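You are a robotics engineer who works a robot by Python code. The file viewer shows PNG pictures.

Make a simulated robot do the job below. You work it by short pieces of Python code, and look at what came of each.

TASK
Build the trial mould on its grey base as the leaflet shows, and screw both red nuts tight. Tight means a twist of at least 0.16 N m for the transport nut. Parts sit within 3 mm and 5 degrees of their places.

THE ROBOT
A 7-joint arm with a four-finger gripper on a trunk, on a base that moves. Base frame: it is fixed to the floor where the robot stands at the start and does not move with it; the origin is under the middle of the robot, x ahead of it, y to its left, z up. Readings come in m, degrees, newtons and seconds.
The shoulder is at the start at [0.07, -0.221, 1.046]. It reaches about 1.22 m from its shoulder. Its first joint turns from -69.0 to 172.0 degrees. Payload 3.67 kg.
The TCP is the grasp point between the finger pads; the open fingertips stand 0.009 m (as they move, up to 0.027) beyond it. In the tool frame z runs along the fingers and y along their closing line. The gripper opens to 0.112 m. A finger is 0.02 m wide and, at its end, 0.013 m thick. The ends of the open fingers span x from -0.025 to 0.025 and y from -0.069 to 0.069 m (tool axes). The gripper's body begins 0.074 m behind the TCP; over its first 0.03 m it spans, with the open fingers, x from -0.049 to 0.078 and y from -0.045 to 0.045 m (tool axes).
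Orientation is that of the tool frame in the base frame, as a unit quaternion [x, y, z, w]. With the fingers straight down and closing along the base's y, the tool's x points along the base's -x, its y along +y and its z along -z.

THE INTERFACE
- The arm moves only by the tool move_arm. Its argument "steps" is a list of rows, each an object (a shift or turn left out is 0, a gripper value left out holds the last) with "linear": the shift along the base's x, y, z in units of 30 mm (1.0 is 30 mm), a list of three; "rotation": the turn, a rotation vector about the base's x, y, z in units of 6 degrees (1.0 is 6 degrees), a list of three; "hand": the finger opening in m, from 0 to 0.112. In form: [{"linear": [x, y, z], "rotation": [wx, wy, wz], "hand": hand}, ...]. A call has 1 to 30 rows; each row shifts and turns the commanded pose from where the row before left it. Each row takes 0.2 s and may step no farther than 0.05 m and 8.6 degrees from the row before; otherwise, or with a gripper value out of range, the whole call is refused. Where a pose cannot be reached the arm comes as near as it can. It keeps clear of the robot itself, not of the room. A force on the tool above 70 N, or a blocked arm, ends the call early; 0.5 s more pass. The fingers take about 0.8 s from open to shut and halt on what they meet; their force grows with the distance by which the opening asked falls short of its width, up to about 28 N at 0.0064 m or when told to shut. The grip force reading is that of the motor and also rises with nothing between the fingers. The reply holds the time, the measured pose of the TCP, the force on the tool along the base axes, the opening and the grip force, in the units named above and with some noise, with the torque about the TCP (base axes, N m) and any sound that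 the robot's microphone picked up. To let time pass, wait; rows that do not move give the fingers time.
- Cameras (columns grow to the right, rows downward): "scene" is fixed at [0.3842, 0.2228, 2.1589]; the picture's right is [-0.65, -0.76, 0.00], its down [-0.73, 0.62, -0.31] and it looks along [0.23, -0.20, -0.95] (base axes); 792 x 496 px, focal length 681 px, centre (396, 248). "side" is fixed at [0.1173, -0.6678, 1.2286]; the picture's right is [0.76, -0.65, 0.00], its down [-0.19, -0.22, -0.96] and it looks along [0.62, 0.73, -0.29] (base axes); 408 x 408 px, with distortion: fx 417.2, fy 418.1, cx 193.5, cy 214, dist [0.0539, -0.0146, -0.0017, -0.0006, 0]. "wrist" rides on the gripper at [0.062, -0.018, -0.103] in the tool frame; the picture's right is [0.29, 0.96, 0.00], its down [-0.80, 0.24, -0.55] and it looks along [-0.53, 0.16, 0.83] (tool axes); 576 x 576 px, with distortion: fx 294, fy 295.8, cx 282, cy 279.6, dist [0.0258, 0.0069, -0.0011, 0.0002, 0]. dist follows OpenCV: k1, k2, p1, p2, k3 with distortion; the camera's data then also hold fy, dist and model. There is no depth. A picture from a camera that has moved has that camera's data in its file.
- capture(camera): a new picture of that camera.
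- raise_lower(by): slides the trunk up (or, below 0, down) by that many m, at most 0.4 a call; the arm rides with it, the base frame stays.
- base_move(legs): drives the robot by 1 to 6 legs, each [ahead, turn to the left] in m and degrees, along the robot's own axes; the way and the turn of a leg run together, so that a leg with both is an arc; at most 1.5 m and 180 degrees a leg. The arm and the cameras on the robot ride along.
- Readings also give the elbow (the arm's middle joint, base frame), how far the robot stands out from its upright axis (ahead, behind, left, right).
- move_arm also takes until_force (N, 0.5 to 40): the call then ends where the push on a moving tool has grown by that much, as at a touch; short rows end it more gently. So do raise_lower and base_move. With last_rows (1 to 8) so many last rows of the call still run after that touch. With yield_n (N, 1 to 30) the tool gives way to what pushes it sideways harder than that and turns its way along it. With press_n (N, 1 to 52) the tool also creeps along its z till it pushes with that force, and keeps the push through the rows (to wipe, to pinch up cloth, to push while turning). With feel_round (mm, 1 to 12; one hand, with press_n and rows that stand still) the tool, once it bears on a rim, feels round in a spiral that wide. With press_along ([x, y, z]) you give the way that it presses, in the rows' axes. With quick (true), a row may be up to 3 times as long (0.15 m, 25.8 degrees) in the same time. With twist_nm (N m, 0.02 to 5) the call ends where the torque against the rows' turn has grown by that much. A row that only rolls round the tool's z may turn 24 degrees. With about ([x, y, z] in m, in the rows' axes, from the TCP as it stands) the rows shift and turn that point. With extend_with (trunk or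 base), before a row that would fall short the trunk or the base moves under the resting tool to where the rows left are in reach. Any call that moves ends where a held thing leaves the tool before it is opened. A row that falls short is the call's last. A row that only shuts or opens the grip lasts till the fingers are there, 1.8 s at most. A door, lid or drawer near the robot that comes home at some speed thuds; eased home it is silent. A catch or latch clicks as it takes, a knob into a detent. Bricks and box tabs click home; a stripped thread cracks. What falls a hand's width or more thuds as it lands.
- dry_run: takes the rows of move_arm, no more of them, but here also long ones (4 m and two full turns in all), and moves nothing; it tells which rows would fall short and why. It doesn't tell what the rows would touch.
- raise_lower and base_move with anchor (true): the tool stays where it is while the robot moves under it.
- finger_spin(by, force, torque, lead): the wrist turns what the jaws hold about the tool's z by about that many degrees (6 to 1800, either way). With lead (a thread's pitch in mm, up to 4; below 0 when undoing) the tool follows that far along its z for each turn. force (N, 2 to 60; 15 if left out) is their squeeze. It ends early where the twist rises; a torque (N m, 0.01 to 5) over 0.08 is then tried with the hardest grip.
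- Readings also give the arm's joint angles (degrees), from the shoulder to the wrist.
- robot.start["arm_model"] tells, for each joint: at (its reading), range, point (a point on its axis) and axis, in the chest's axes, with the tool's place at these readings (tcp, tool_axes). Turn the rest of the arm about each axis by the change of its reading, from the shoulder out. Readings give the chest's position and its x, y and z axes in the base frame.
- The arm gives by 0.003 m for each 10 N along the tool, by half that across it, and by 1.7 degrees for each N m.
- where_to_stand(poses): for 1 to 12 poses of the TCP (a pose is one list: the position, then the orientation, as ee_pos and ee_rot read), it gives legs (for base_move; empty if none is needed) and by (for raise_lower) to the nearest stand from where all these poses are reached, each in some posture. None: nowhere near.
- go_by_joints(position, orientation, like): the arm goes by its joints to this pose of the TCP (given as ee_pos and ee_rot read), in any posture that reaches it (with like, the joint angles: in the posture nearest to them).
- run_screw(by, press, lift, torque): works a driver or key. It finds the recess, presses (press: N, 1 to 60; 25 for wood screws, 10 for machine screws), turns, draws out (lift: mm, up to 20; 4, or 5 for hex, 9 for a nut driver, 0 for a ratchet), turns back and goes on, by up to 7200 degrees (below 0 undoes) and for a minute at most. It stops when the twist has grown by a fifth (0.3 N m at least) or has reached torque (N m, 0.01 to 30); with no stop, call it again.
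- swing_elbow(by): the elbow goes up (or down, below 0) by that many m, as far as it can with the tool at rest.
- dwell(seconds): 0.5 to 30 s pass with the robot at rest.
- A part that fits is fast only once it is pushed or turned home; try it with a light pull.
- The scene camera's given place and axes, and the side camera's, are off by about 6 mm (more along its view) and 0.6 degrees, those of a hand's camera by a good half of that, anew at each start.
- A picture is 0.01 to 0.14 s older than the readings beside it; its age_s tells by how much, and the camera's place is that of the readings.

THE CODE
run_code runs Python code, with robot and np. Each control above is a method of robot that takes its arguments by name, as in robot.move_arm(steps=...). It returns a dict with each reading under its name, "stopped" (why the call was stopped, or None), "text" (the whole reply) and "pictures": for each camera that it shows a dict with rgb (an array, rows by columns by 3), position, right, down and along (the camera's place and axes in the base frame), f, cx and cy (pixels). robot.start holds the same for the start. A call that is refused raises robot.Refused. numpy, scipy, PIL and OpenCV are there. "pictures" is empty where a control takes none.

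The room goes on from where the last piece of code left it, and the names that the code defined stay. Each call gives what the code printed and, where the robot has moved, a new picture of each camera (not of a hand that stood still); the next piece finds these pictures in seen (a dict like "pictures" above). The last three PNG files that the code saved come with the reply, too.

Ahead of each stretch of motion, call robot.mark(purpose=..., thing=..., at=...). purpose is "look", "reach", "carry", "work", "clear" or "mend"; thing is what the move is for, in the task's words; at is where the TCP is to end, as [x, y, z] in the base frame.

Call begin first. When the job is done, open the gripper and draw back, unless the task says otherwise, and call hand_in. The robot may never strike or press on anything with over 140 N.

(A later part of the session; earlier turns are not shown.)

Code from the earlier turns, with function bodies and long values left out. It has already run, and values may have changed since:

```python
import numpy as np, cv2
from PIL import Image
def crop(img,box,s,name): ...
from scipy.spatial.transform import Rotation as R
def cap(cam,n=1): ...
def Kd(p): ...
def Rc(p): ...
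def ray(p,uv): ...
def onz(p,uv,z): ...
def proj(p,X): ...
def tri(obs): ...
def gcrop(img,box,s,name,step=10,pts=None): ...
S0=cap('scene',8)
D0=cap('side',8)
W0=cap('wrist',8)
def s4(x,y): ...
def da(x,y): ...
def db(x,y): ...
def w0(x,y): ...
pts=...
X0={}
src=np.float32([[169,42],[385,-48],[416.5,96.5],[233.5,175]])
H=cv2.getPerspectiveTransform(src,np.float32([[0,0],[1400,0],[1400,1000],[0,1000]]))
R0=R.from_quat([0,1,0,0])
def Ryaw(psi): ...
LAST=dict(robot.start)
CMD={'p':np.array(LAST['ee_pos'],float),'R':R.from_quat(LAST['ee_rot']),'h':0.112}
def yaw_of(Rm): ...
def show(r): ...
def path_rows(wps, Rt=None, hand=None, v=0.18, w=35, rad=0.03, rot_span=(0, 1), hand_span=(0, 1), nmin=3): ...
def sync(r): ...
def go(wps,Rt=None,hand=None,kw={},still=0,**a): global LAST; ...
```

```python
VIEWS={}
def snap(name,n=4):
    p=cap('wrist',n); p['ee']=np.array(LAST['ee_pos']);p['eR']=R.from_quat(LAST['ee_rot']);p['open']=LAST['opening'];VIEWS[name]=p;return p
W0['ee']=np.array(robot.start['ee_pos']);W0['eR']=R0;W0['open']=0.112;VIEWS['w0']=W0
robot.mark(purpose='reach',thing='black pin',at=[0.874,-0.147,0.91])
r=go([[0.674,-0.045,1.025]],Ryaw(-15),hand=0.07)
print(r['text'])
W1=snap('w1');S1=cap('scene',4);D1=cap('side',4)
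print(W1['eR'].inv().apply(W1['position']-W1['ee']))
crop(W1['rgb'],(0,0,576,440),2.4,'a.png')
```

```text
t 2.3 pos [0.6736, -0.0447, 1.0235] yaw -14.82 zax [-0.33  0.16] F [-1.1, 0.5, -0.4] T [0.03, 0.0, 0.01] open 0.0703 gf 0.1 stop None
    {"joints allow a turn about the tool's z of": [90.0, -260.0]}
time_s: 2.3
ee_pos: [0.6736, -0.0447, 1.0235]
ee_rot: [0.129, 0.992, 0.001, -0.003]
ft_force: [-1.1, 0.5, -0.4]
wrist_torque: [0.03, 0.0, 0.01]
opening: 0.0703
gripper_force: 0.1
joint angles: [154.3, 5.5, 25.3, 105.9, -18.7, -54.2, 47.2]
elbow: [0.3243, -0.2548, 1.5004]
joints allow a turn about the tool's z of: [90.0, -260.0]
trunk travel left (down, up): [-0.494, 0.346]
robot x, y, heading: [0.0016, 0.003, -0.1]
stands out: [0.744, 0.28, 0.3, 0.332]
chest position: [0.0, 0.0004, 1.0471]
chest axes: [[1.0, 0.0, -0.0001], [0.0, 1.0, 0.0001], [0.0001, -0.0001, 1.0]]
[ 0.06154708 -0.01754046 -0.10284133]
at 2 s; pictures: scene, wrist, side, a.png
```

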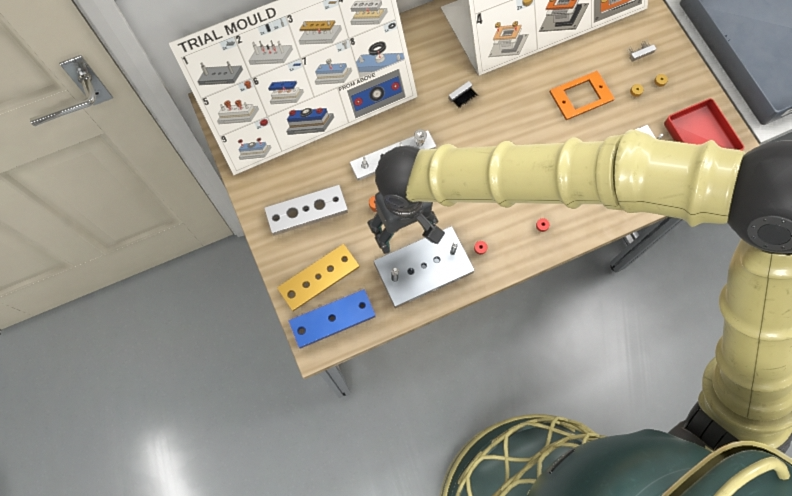

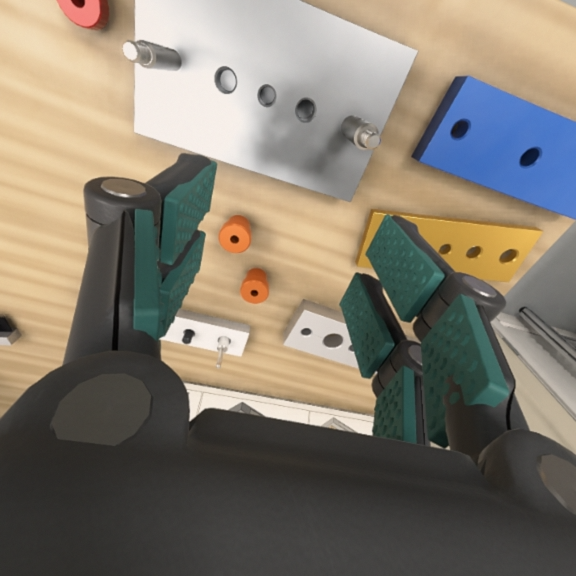

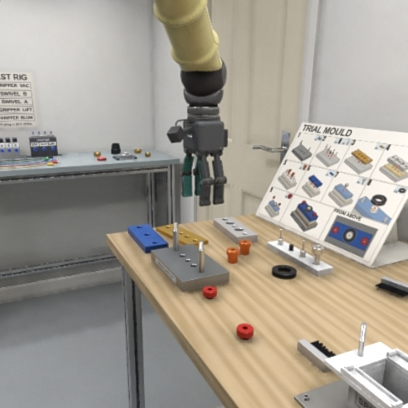

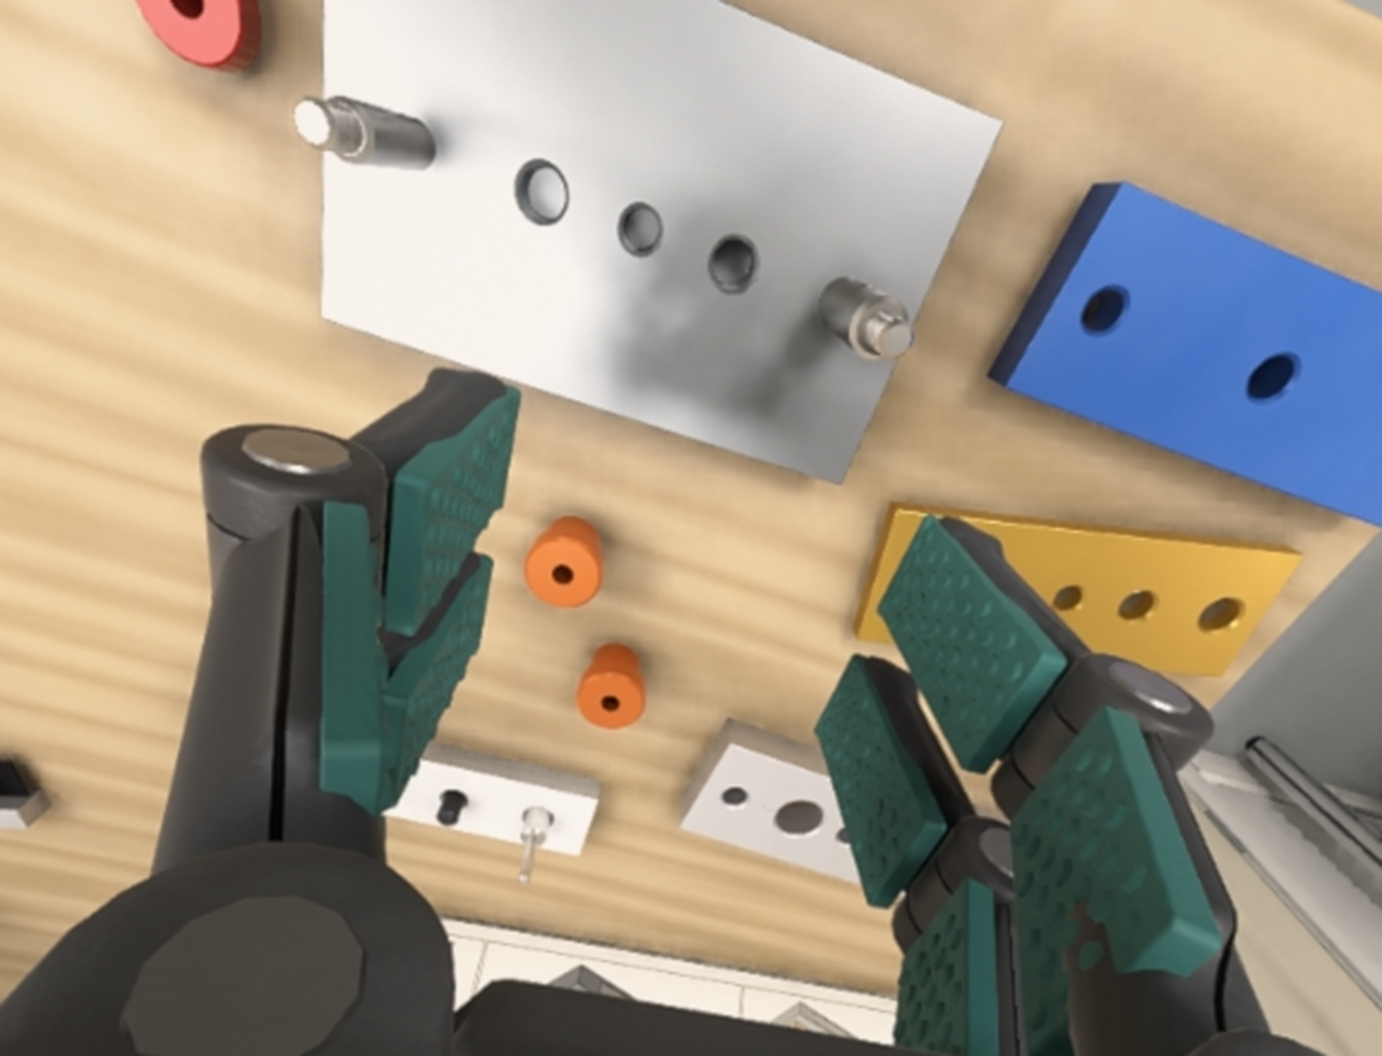

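```python
r=go([[0.874,-0.147,0.995]],Ryaw(-15.5),hand=0.026)
W2=snap('w2');S2=cap('scene',4);D2=cap('side',4)
print(W2['eR'].inv().apply(W2['position']-W2['ee']))
for W in (W0,W1,W2): print((Rc(W)@W['eR'].as_matrix()).round(4))
crop(W2['rgb'],(0,0,576,440),2.4,'a.png')
gcrop(D2['rgb'],(240,130,360,290),7,'b.png')
```

```text
t 4.6 pos [0.8732, -0.1488, 0.9941] yaw -15.63 zax [-0.03 -0.23] F [1.0, -0.3, -0.7] T [0.0, 0.01, 0.0] open 0.0264 gf 0.1 stop None
    {"joints allow a turn about the tool's z of": [150.0, -230.0]}
[ 0.06177049 -0.01770324 -0.10296427]
[[ 2.877e-01  9.578e-01  2.000e-04]
 [-7.973e-01  2.396e-01 -5.540e-01]
 [-5.307e-01  1.592e-01  8.325e-01]]
[[ 0.2895  0.9572  0.002 ]
 [-0.796   0.2418 -0.5549]
 [-0.5315  0.1591  0.832 ]]
[[ 2.902e-01  9.570e-01 -9.000e-04]
 [-7.964e-01  2.410e-01 -5.547e-01]
 [-5.306e-01  1.617e-01  8.321e-01]]
at 5 s; pictures: scene, wrist, side, a.png, b.png
```

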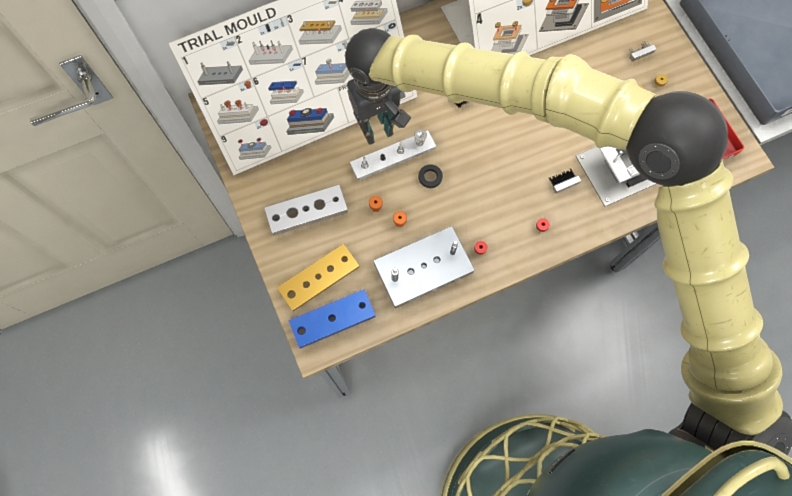

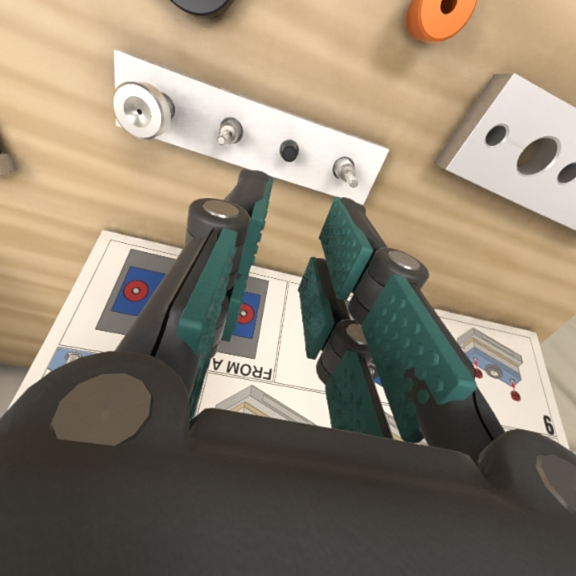

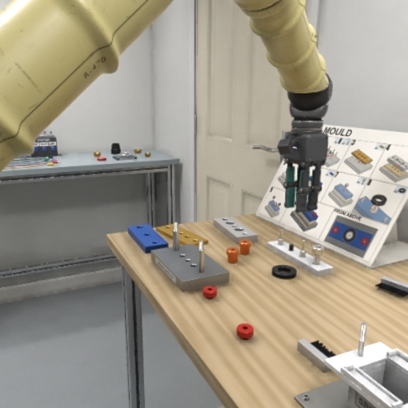

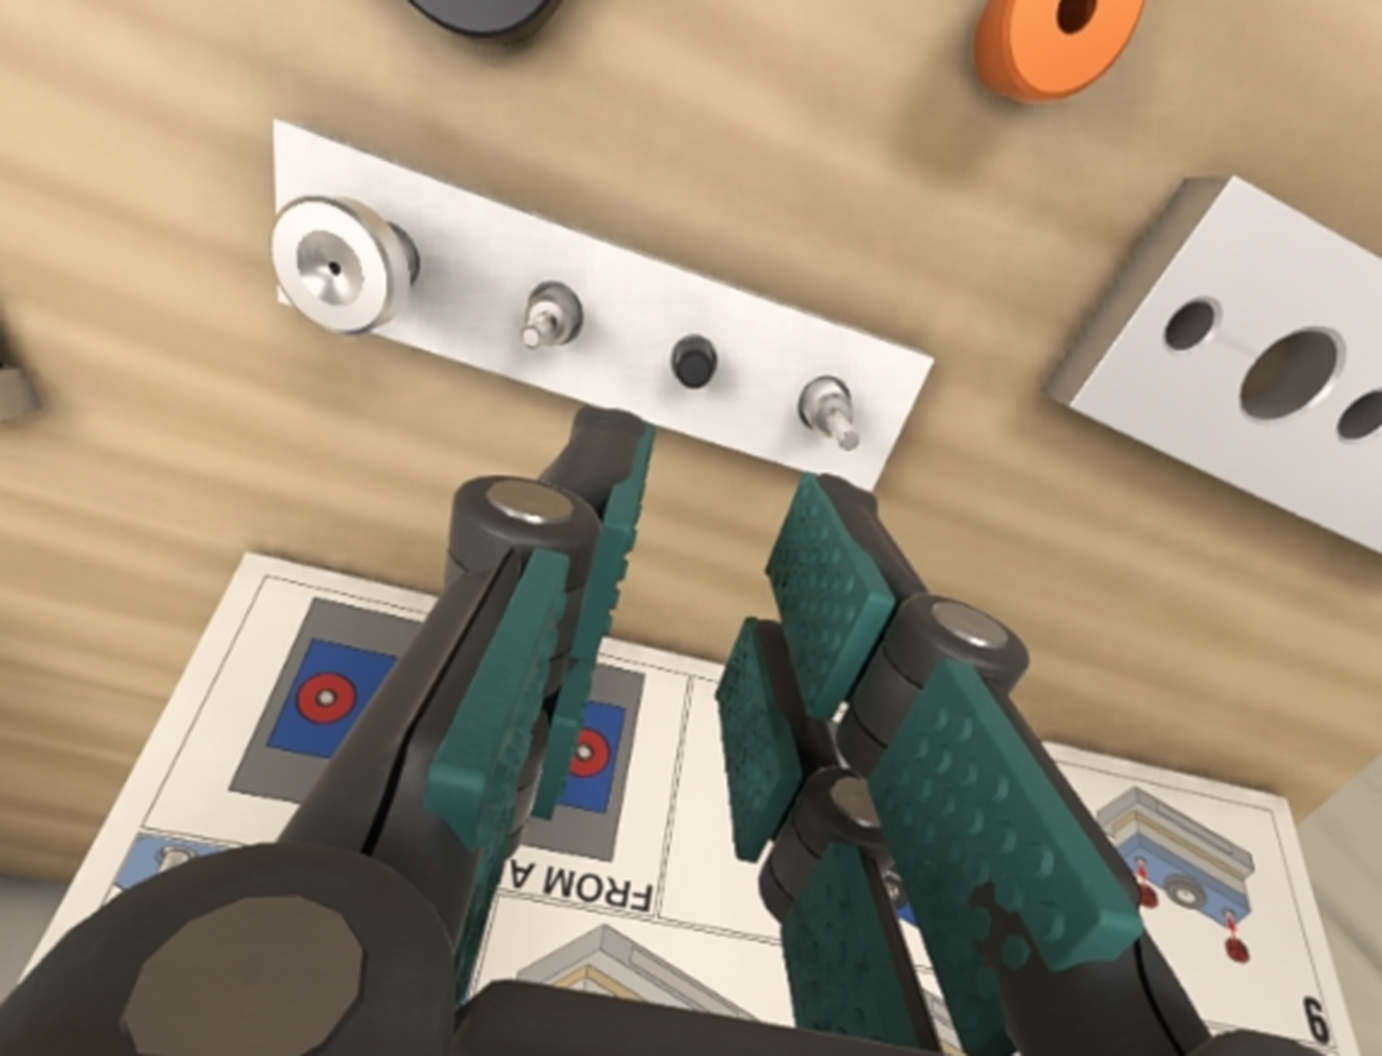

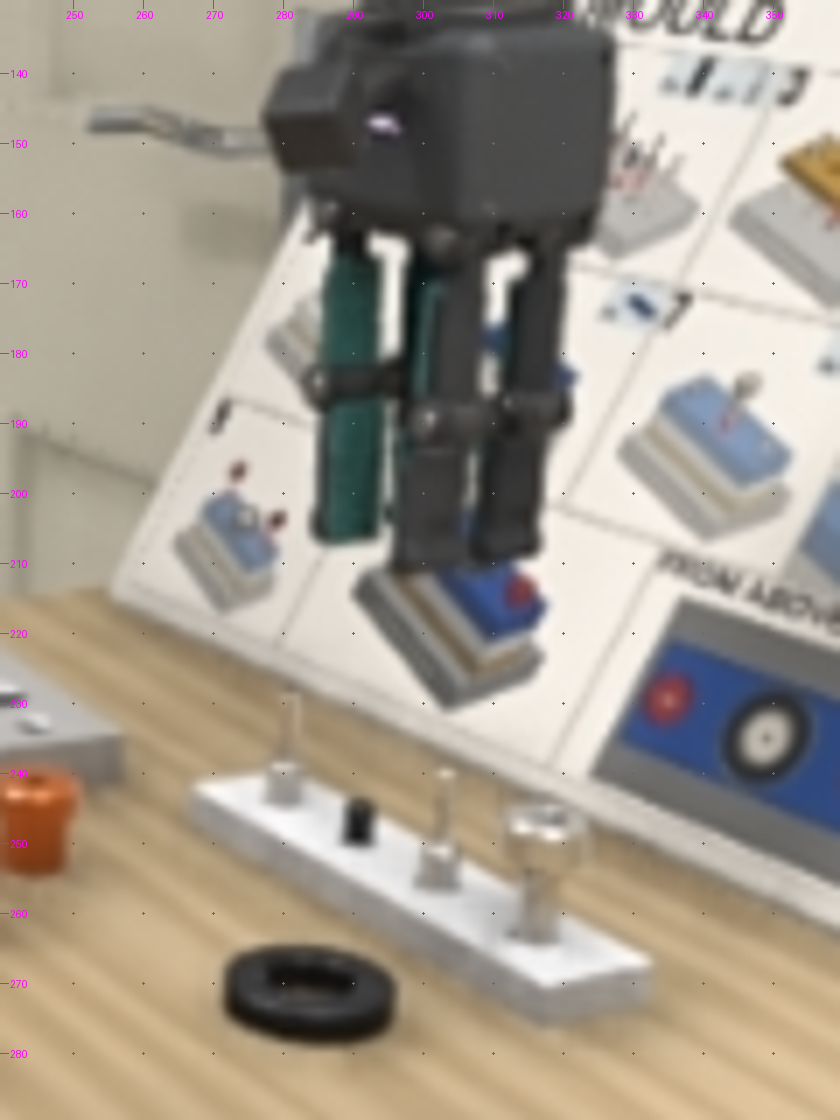

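```python
print(r['pictures'].keys())
for p in [r['pictures'].get('wrist'),W2,seen['wrist']]:
    if p: print(p['position'],p['right'],p['down'],p['along'])
for i in range(3):
    q=robot.dwell(seconds=0.5);show(q);p=cap('wrist');print(p['position'],p['right'],p['down'],p['along'],q['joint angles'])
LAST=q
W2b=snap('w2b')
print(cv2.phaseCorrelate(np.float32(W2['rgb'][40:170,100:400].mean(2)),np.float32(W2b['rgb'][40:170,100:400].mean(2))))
gcrop(W2b['rgb'],(200,100,400,260),7,'a.png')
gcrop(W2b['rgb'],(200,230,400,390),7,'b.png')
```

```text
dict_keys([])
[ 0.809  -0.1488  1.0971] [-0.0217  0.9998 -0.003 ] [0.8322 0.0197 0.5542] [ 0.5541  0.0095 -0.8324]
[ 0.809  -0.1488  1.0971] [-0.0217  0.9998 -0.003 ] [0.8322 0.0197 0.5542] [ 0.5541  0.0095 -0.8324]
t 5.1 pos [0.8729, -0.1487, 0.9941] yaw -15.63 zax [ 0.08 -0.24] F [-0.9, 0.3, 0.0] T [-0.02, 0.03, -0.01] open 0.0264 gf 0.1 stop None
    {'mean force': [0.11, -0.06, -0.21]}
[ 0.8085 -0.1486  1.097 ] [-0.0215  0.9998 -0.0038] [0.8314 0.0201 0.5553] [ 0.5553  0.0088 -0.8316] [136.5, 8.7, 20.7, 77.8, -23.0, -64.0, 35.9]
t 5.6 pos [0.8729, -0.1486, 0.9939] yaw -15.63 zax [ 0.08 -0.24] F [0.2, 0.2, -0.6] T [-0.02, -0.02, -0.01] open 0.0264 gf 0.1 stop None
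    {'mean force': [0.07, -0.14, 0.02]}
[ 0.8086 -0.1485  1.0969] [-0.0216  0.9998 -0.0038] [0.8315 0.0201 0.5552] [ 0.5552  0.0088 -0.8317] [136.5, 8.7, 20.7, 77.8, -23.0, -64.0, 35.9]
t 6.1 pos [0.8729, -0.1486, 0.9939] yaw -15.63 zax [ 0.08 -0.24] F [0.2, 0.2, 0.0] T [0.01, 0.02, 0.0] open 0.0264 gf 0.1 stop None
    {'mean force': [0.1, -0.17, 0.16]}
[ 0.8086 -0.1485  1.0969] [-0.0216  0.9998 -0.0038] [0.8315 0.0201 0.5552] [ 0.5552  0.0088 -0.8317] [136.5, 8.7, 20.8, 77.8, -23.0, -64.0, 35.9]
((-0.20565016629362276, 0.9671490655407382), 0.9730855967203776)
at 6 s; pictures: scene, wrist, side, a.png, b.png
```

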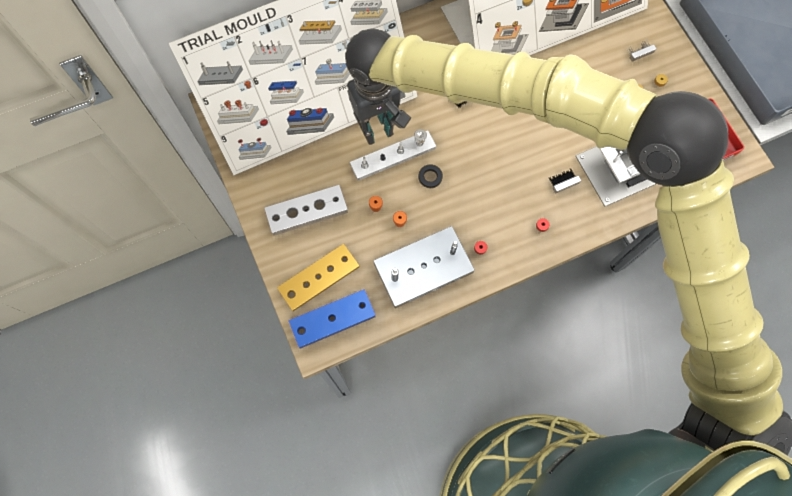

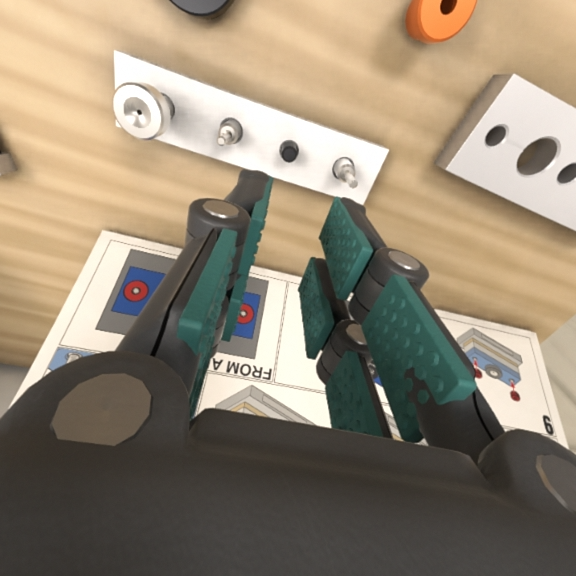

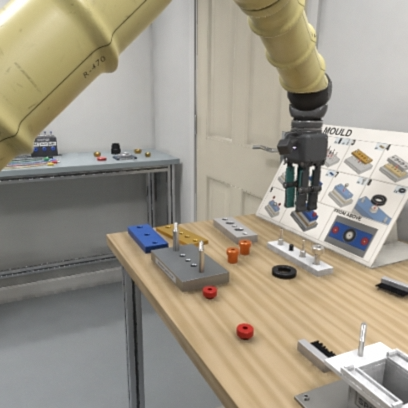

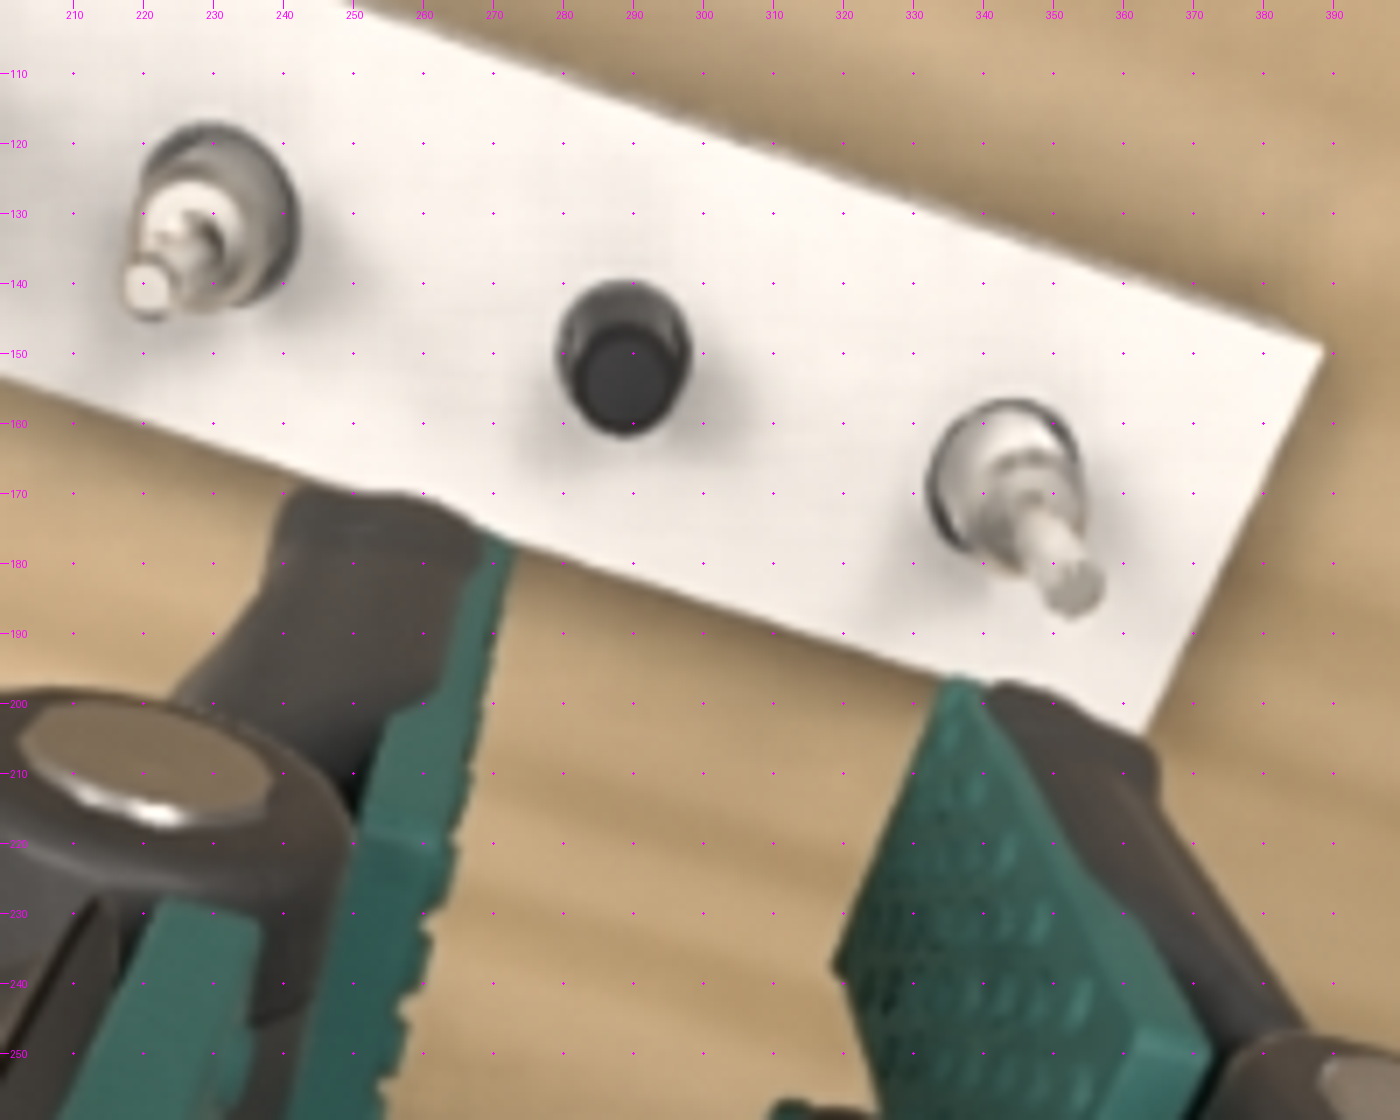

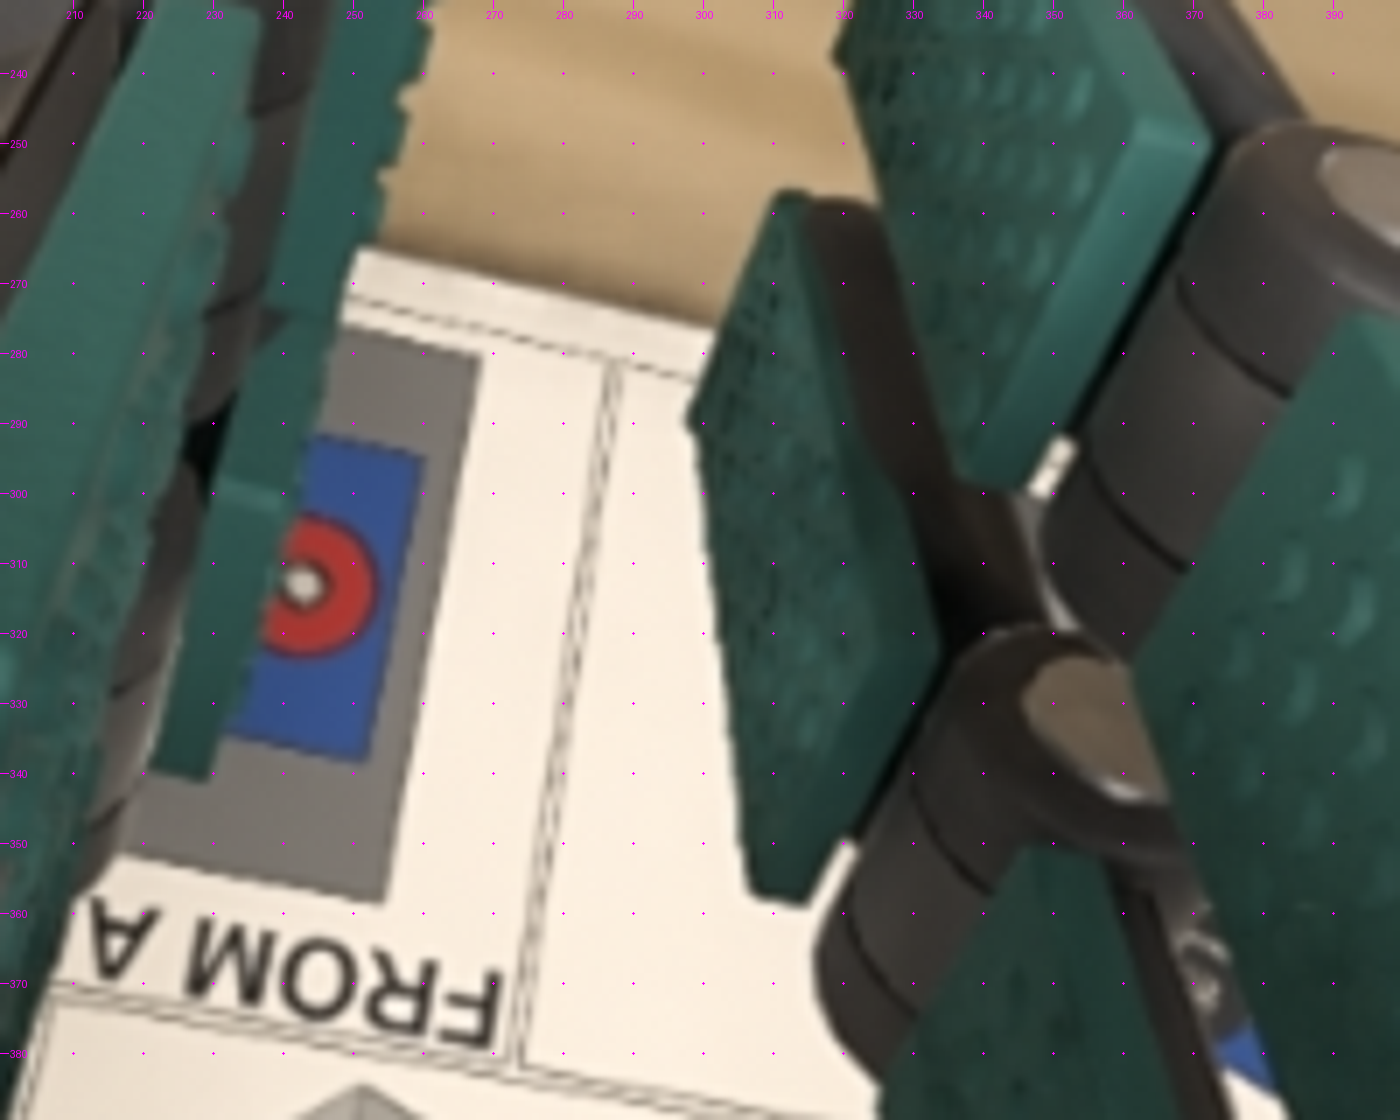

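```python
gcrop(W1['rgb'],(110,20,430,215),4.5,'a.png')
gcrop(W1['rgb'],(160,205,380,385),6,'b.png')
gcrop(W2b['rgb'],(390,0,576,240),5,'c.png')
```

```text
at 6 s; pictures: a.png, b.png, c.png
```

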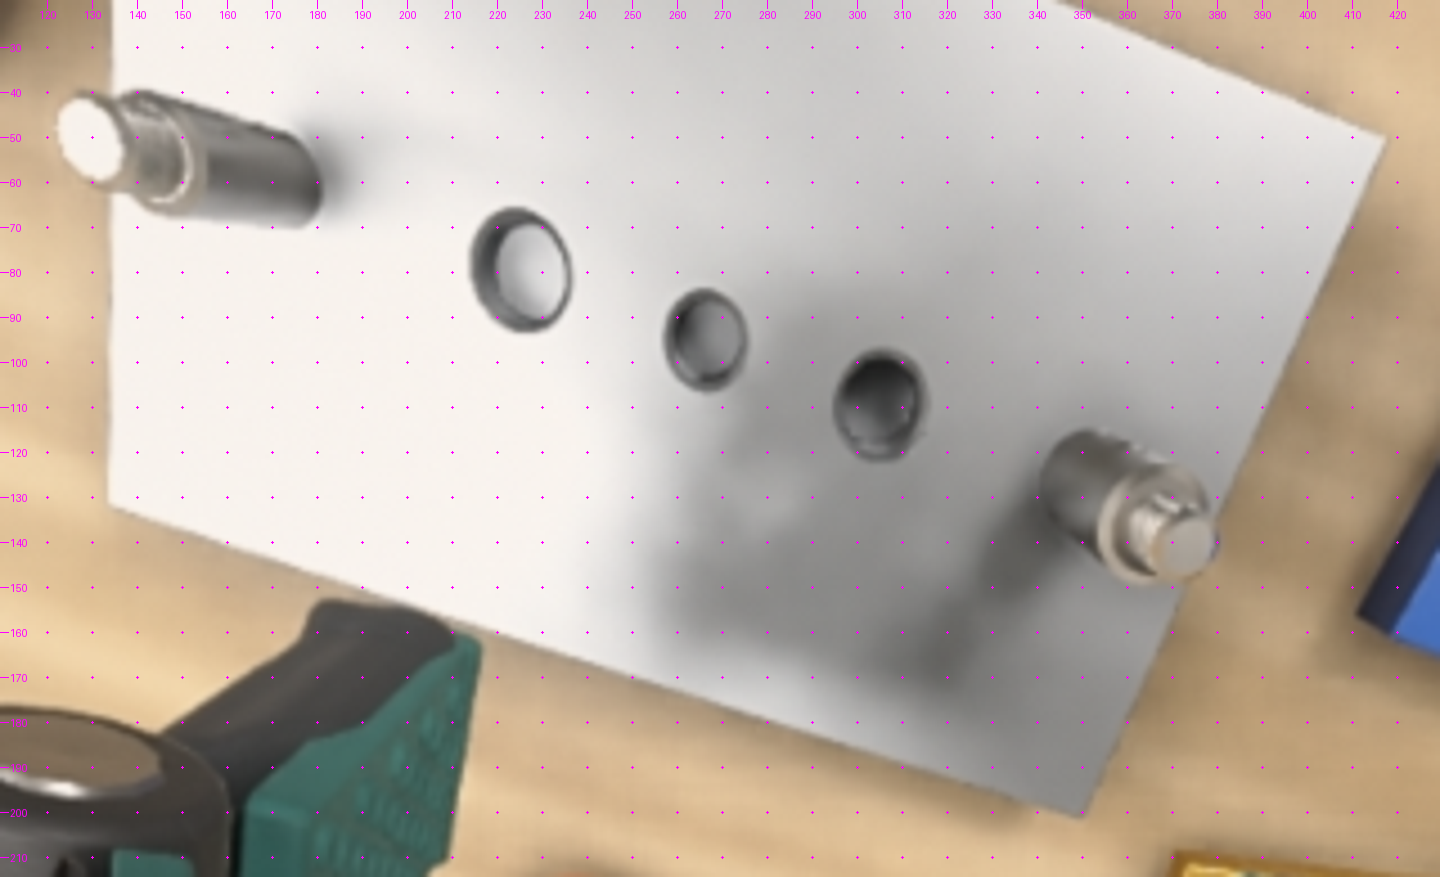

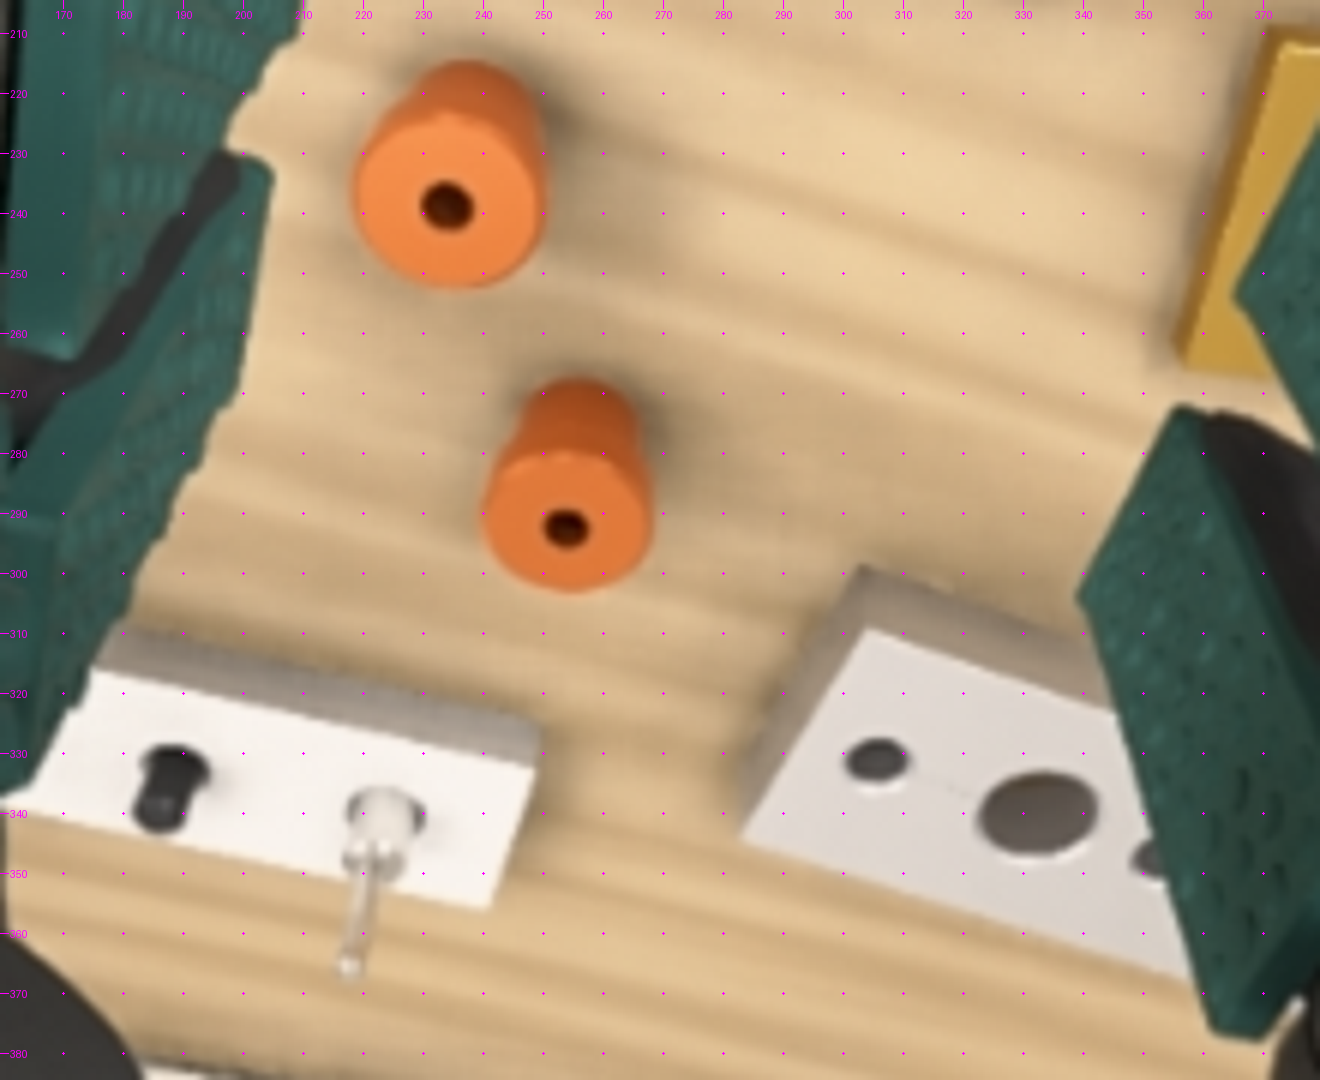

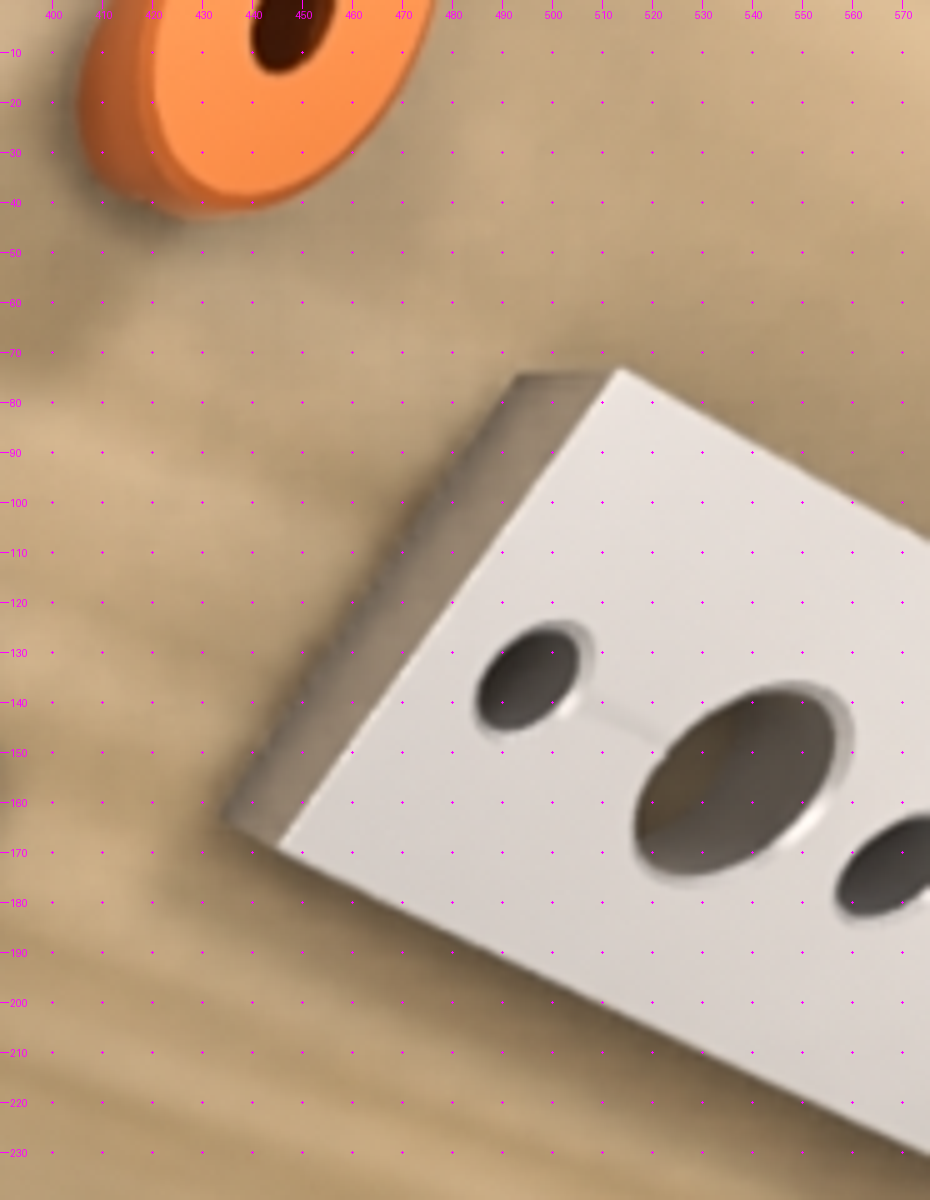

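```python
from scipy.optimize import least_squares
def cc(x0,y0,s): return lambda x,y:(x0+x/s-0.5,y0+y/s-0.5)
OBS={}
def add(k,v,uv,s=0.4): OBS.setdefault(k,{})[v]=(np.array(uv,float),s)
nm={id(S0):'S',id(D0):'D',id(W0):'w0'}
for k,o in pts.items():
    for p,uv in o: add(k,nm[id(p)],uv,0.5 if 'top' not in k else 0.8)
f=cc(110,20,4.5)
for k,uv in dict(bh3=(521.5,270),bh2=(706,340),bh1=(881,405),pRtop=(90,140),pLtop=(1187,546),bFR=(107,504),bFL=(1083,819),bNL=(1388,138)).items(): add(k,'w1',f(*uv),0.3)
add('bNL','w0',w0(649,407))
f=cc(160,205,6)
for k,uv in dict(or1=(447,206),or2=(566,528),blacktop=(160,814),pin1top=(350,968),rNL=(537,770),rFL=(489,910),gNR=(867,628),gFR=(740,838),g5=(877,763),g4=(1038,817),rh1=(386,814),rh2=(175,768),gNRb=(862,563)).items(): add(k,'w1',f(*uv),0.3)
f=cc(390,0,5)
for k,uv in dict(gNR=(620,366),gFR=(276,847),g5=(534,677),g4=(742,781),gNRb=(517,374),gFRb=(218,820)).items(): add(k,'w2b',f(*uv),0.4)
add('gNR','w0',w0(459,850));add('gFR','w0',w0(411,924));add('gNL','w0',w0(780,1002));add('gFL','w0',w0(720,1062));add('gNRb','w0',w0(480,820))
for k,uv in dict(gNR=(390,399),gFR=(358,300),gNL=(91,491),gFL=(60,391),yNR=(437,620),yFR=(375,536),yNL=(173,799),yFL=(110,712),bluFL=(157,843),bluNL=(200,951),rFL=(400,211)).items(): add(k,'S',s4(*uv),0.5)
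f=cc(200,100,7)
for k,uv in dict(blacktop=(625,380),pin1top=(1073,587),pin2top=(148,290),rNL=(1326,347),rh2=(625,355),rh1=(1005,479),rh3=(220,214)).items(): add(k,'w2b',f(*uv),0.3)
f=cc(0,0,2.4)
for k,uv in dict(b3=(1105,309),b2=(1274,376),y3=(1069,598),y1=(1221,613),bluFR=(1007,386),bluNR=(1124,182),yNL=(1301,553),yFL=(1220,676),yNR=(896,508),yFR=(859,639)).items(): add(k,'w1',f(*uv),0.5)
for k,uv in dict(bluFR=(699,593),bluNR=(770,470),bluNL=(1135,687),bluFL=(1050,783),yNL=(1000,784),yFL=(954,876),yNR=(626,668),yFR=(600,772)).items(): add(k,'w0',w0(*uv),0.5)
for k,uv in dict(spruetop=(329,266),rNR=(273,120),rFR=(278,302)).items(): add(k,'w2b',np.array(f(*uv))+[-0.2,0.9],0.6)
ZG=[['bh1','bh2','bh3','bFL','bFR','bNR','bNL'],['g1','g2','g3','g4','g5','gNR','gFR','gNL','gFL'],['y1','y3','y4','y5','yNR','yFR','yNL','yFL'],['b1','b2','b3','bluFR','bluNR','bluNL','bluFL'],['rNL','rNR','rFR','rFL','rh1','rh2','rh3'],['or1','or2'],['nut1','nut2'],['pLtop','pRtop'],['pin1top','pin2top'],['gNRb','gFRb']]
# finger tip corners: view, side, x index, pixel
FC=[]
f=cc(0,0,1)
for sd,xi,uv in [(-1,0,(273.3,177.3)),(1,0,(333.8,196.0)),(1,1,(318.0,237.6)),(1,2,(310.3,256.3)),(1,3,(297.3,289.5))]: FC.append(('w2b',sd,xi,np.array(uv)))
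f=cc(0,0,2.4);g=cc(160,205,6)
for sd,xi,uv in [(-1,0,cc(110,20,4.5)(483,644)),(-1,2,g(276,168)),(1,0,f(927,514)),(1,1,g(1231,296)),(1,2,g(1174,402)),(1,3,g(1074,597))]: FC.append(('w1',sd,xi,np.array(uv)))
f=cc(0,0,2)
for sd,xi,uv in [(-1,0,w0(511,253)),(-1,1,w0(505,453)),(-1,2,w0(501,535)),(-1,3,w0(496,686)),(1,0,f(890,484)),(1,1,f(835,566)),(1,2,f(810,602)),(1,3,f(767,665))]: FC.append(('w0',sd,xi,np.array(uv)))
MR=R.from_matrix((Rc(W0)@R0.as_matrix()).T); MT=np.array([0.0617,-0.0177,-0.1029])
def mkcam(p,pos,Rm):
    q=dict(p);m=Rm.as_matrix();q['position']=np.array(pos);q['right'],q['down'],q['along']=m[:,0],m[:,1],m[:,2];return q
def toolpose(v,src):
    p=VIEWS[v]
    if src=='ee': return p['ee'],p['eR']
    Rt=R.from_matrix(Rc(p).T)*MR.inv(); return p['position']-Rt.apply(MT),Rt
def BA(src='cam',sp=0.0004,sr=0.06,fingers=True,verbose=True):
    names=list(OBS);vs=sorted({v for o in OBS.values() for v in o if v not in('S','D')})
    fv=sorted({c[0] for c in FC})
    base={'S':S0,'D':D0,**VIEWS}
    Xi=[]
    for k in names:
        o=[(base[v],uv) for v,(uv,s) in OBS[k].items()]
        Xi.append(tri(o)[0] if len(o)>1 else onz(o[0][0],o[0][1],0.88))
    n0=18+6*len(vs); nf=len(fv)+3
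    x0=np.r_[np.zeros(n0),np.zeros(nf),np.ravel(Xi)]
    def cams(x):
        mt=MT+x[0:3];mr=R.from_rotvec(x[3:6])*MR
        C={}
        for j,(n,p) in enumerate((('S',S0),('D',D0))):
            d=x[6+6*j:12+6*j];C[n]=mkcam(p,p['position']+d[:3],R.from_rotvec(d[3:])*R.from_matrix(Rc(p).T))
        for j,v in enumerate(vs):
            d=x[18+6*j:24+6*j];t,Rt=toolpose(v,src);Rt=R.from_rotvec(d[3:])*Rt
            C[v]=mkcam(VIEWS[v],t+d[:3]+Rt.apply(mt),Rt*mr)
        C['tool']=mkcam(W0,mt,mr)
        return C
    byv={}
    for i,k in enumerate(names):
        for v,(uv,s) in OBS[k].items(): byv.setdefault(v,[]).append((i,uv,s))
    def res(x):
        C=cams(x);X=x[n0+nf:].reshape(-1,3);out=[]
        for v,l in byv.items():
            out.append(((proj(C[v],X[[a[0] for a in l]])-np.array([a[1] for a in l]))/np.array([a[2] for a in l])[:,None]).ravel())
        for gq in ZG:
            z=X[[names.index(k) for k in gq if k in names],2];out.append((z-z.mean())/0.0002)
        out+=[x[0:3]/0.003,x[3:6]/0.006,x[6:9]/0.008,x[9:12]/0.01,x[12:15]/0.008,x[15:18]/0.01]
        for j,v in enumerate(vs):
            d=x[18+6*j:24+6*j];m=4 if v=='w0' else 1;out+=[d[:3]/sp/m,d[3:]/np.radians(sr)/(2 if v=='w0' else 1)]
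        F=x[n0:n0+nf]
        out.append(F[-3:]/0.0005);out.append(F[:-3]/0.05)
        if fingers:
            xs=[0.025+F[-3],0.005+F[-2],-0.005-F[-2],-0.025-F[-3]]
            Pf=[[xs[xi],sd*(VIEWS[v]['open']/2+F[-1]),F[fv.index(v)]] for v,sd,xi,uv in FC]
            out.append(((proj(C['tool'],Pf)-np.array([c[3] for c in FC]))/0.6).ravel())
        return np.concatenate(out)
    s=least_squares(res,x0,x_scale=0.001,loss='soft_l1',f_scale=2)
    x=s.x;C=cams(x);X=dict(zip(names,x[n0+nf:].reshape(-1,3)))
    if verbose:
        print('cost',s.cost,'mount',(x[:3]*1000).round(2),np.degrees(x[3:6]).round(2),'F',fv,(x[n0:n0+nf]*1000).round(2))
        for j,v in enumerate(['S','D']+vs):
            d=x[6+6*j:12+6*j];e=[proj(C[v],X[names[i]])[0]-uv for i,uv,_ in byv[v]]
            print(v,(d[:3]*1000).round(2),np.degrees(d[3:]).round(2),'rms',np.sqrt(np.mean(np.square(e))).round(2))
        if fingers: print('finger res',(s.fun[-2*len(FC):]*0.6).round(1))
    return C,X,x
C,X,x=BA('cam',fingers=False)
C,X,x=BA('ee');Xe=X
C,X,x=BA('cam')
for k in X: print(k,X[k].round(4),((Xe[k]-X[k])*1000).round(1))
```

```text
cost 37.703106965662684 mount [-2.09 -0.55  0.62] [-0.03 -0.11  0.11] F ['w0', 'w1', 'w2b'] [-0. -0. -0.  0.  0. -0.]
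S [-3.27  2.22  2.57] [-0.05  0.6   0.24] rms 0.41
D [-2.81 -2.67  2.17] [-0.09 -0.01 -0.01] rms 0.23
w0 [1.05 1.4  0.86] [-0.01 -0.08  0.12] rms 0.24
w1 [ 0.01 -0.24 -0.04] [-0.    0.01  0.01] rms 0.15
w2b [-0.06  0.15 -0.03] [ 0.01  0.01 -0.04] rms 0.12
cost 42.45186279660896 mount [-5.36 -1.15  0.69] [ 0.   -0.12  0.1 ] F ['w0', 'w1', 'w2b'] [ 1.42 15.15 19.   -0.17 -0.04  0.06]
S [-1.53  1.64  4.  ] [-0.05  0.55  0.15] rms 0.42
D [-1.77 -4.37  2.77] [-0.07  0.05 -0.12] rms 0.22
w0 [-0.93  0.36 -0.23] [ 0.   -0.02  0.03] rms 0.24
w1 [ 0.13 -0.21 -0.01] [-0.01 -0.    0.01] rms 0.15
w2b [-0.07  0.19  0.  ] [ 0.02  0.01 -0.04] rms 0.12
finger res [-0.1 -0.3  0.8 -0.2 -0.3  0.2  0.   0.1 -0.2 -0.1  0.1 -0.3  0.1 -0.1
 -0.6 -0.  -0.5  0.4 -0.2  0.6  0.   0.  -0.1  0.2 -0.1 -0.1  0.2  0.7
  0.1 -0.3  0.  -0.1 -0.1 -0.2  0.4 -0.3  0.7 -0.1]
cost 43.38352268238325 mount [-5.34 -1.14  0.47] [ 0.01 -0.13  0.1 ] F ['w0', 'w1', 'w2b'] [ 1.2  14.92 18.77 -0.17 -0.04  0.06]
S [-1.76  1.64  2.23] [-0.1   0.54  0.25] rms 0.42
D [-0.19 -4.33  2.28] [-0.11 -0.04 -0.01] rms 0.23
w0 [0.66 0.74 0.66] [-0.02 -0.08  0.1 ] rms 0.24
w1 [-0.03 -0.23 -0.05] [0.   0.01 0.  ] rms 0.15
w2b [-0.01  0.19 -0.  ] [ 0.01  0.01 -0.04] rms 0.12
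finger res [-0.1 -0.3  0.8 -0.2 -0.2  0.2  0.   0.1 -0.2 -0.1  0.1 -0.3  0.1 -0.1
 -0.6 -0.  -0.5  0.4 -0.2  0.6  0.   0.  -0.1  0.2 -0.1 -0.1  0.2  0.7
  0.1 -0.3  0.  -0.1 -0.1 -0.1  0.4 -0.3  0.7 -0.1]
bh1 [ 0.6305 -0.0322  0.8901] [-0.2  0.3 -0.4]
bh2 [ 0.6231 -0.0591  0.8901] [-0.3  0.2 -0.4]
bh3 [ 0.6157 -0.0861  0.8901] [-0.3  0.2 -0.4]
bFL [0.6933 0.0094 0.8901] [-0.1  0.2 -0.4]
bFR [ 0.6487 -0.1541  0.8902] [-0.4  0.2 -0.4]
bNR [ 0.5531 -0.1275  0.8901] [-0.4  0.2 -0.4]
pLtop [6.396e-01 9.000e-04 9.528e-01] [-0.1  0.2 -0.3]
pRtop [ 0.6069 -0.1192  0.9528] [-0.3  0.2 -0.3]
nut1 [ 0.5812 -0.1726  0.8824] [-0.5  0.2 -0.5]
nut2 [ 0.5369 -0.2998  0.8824] [-0.8  0.1 -0.5]
or1 [ 0.7272 -0.0864  0.8955] [-0.2  0.  -0.6]
or2 [ 0.7834 -0.0705  0.8955] [-0.1 -0.1 -0.6]
ring [ 0.7626 -0.1984  0.8754] [-0.3 -0.2 -0.8]
g1 [0.8872 0.1003 0.8859] [ 0.5  0.1 -0.8]
g2 [0.8747 0.0688 0.8859] [ 0.5  0.  -0.8]
g3 [0.8644 0.0427 0.8859] [ 0.4  0.  -0.8]
g4 [0.8539 0.0167 0.8861] [ 0.4 -0.  -0.8]
g5 [ 0.8417 -0.0149  0.886 ] [ 0.3 -0.1 -0.8]
y1 [0.7459 0.1714 0.8757] [ 0.3  0.5 -0.4]
y3 [0.7408 0.1097 0.8757] [ 0.2  0.3 -0.4]
y4 [0.7384 0.0817 0.8757] [ 0.1  0.3 -0.4]
y5 [0.7357 0.0483 0.8757] [ 0.1  0.2 -0.4]
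b1 [0.6756 0.1998 0.8839] [ 0.2  0.5 -0.3]
b2 [0.6578 0.1408 0.884 ] [ 0.1  0.5 -0.3]
b3 [0.6399 0.0816 0.884 ] [ 0.   0.4 -0.3]
pin1top [ 0.8638 -0.1082  0.917 ] [ 0.1 -0.3 -0.8]
pin2top [ 0.8423 -0.1852  0.917 ] [-0.2 -0.3 -0.8]
blacktop [ 0.8529 -0.1465  0.892 ] [-0.  -0.3 -0.9]
spruetop [ 0.8294 -0.2274  0.9184] [-0.3 -0.4 -0.8]
rNL [ 0.8511 -0.0786  0.8801] [ 0.1 -0.2 -0.9]
rNR [ 0.8036 -0.2489  0.8801] [-0.4 -0.4 -0.9]
rFR [ 0.8415 -0.2596  0.8801] [-0.3 -0.5 -0.9]
bNL [0.5975 0.0357 0.8901] [-0.1  0.4 -0.4]
rFL [ 0.8894 -0.0892  0.8801] [ 0.1 -0.3 -0.9]
gNR [ 0.8104 -0.0195  0.8859] [ 0.2 -0.  -0.8]
gFR [ 0.8621 -0.0399  0.8858] [ 0.2 -0.2 -0.8]
rh1 [ 0.8636 -0.1079  0.8801] [ 0.1 -0.3 -0.9]
rh2 [ 0.8529 -0.1465  0.8801] [-0.  -0.3 -0.9]
gNRb [ 0.8108 -0.0192  0.8663] [ 0.2 -0.  -0.8]
gFRb [ 0.863  -0.0395  0.8663] [ 0.2 -0.2 -0.8]
gNL [0.8666 0.1253 0.8859] [ 0.6  0.2 -0.8]
gFL [0.9187 0.105  0.8859] [ 0.6  0.  -0.8]
yNR [0.7067 0.0347 0.8757] [ 0.   0.3 -0.4]
yFR [0.7616 0.0304 0.8757] [ 0.   0.2 -0.4]
yNL [0.7199 0.1885 0.8757] [ 0.3  0.6 -0.4]
yFL [0.775  0.1845 0.8757] [ 0.4  0.4 -0.4]
bluFL [0.7065 0.2066 0.884 ] [ 0.3  0.5 -0.3]
bluNL [0.6532 0.2226 0.884 ] [ 0.2  0.6 -0.3]
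rh3 [ 0.8416 -0.1848  0.8801] [-0.2 -0.4 -0.9]
bluFR [0.662  0.0587 0.884 ] [-0.   0.3 -0.3]
bluNR [0.6093 0.0748 0.8839] [-0.1  0.5 -0.3]
at 6 s; pictures: none, as the robot has not moved
```

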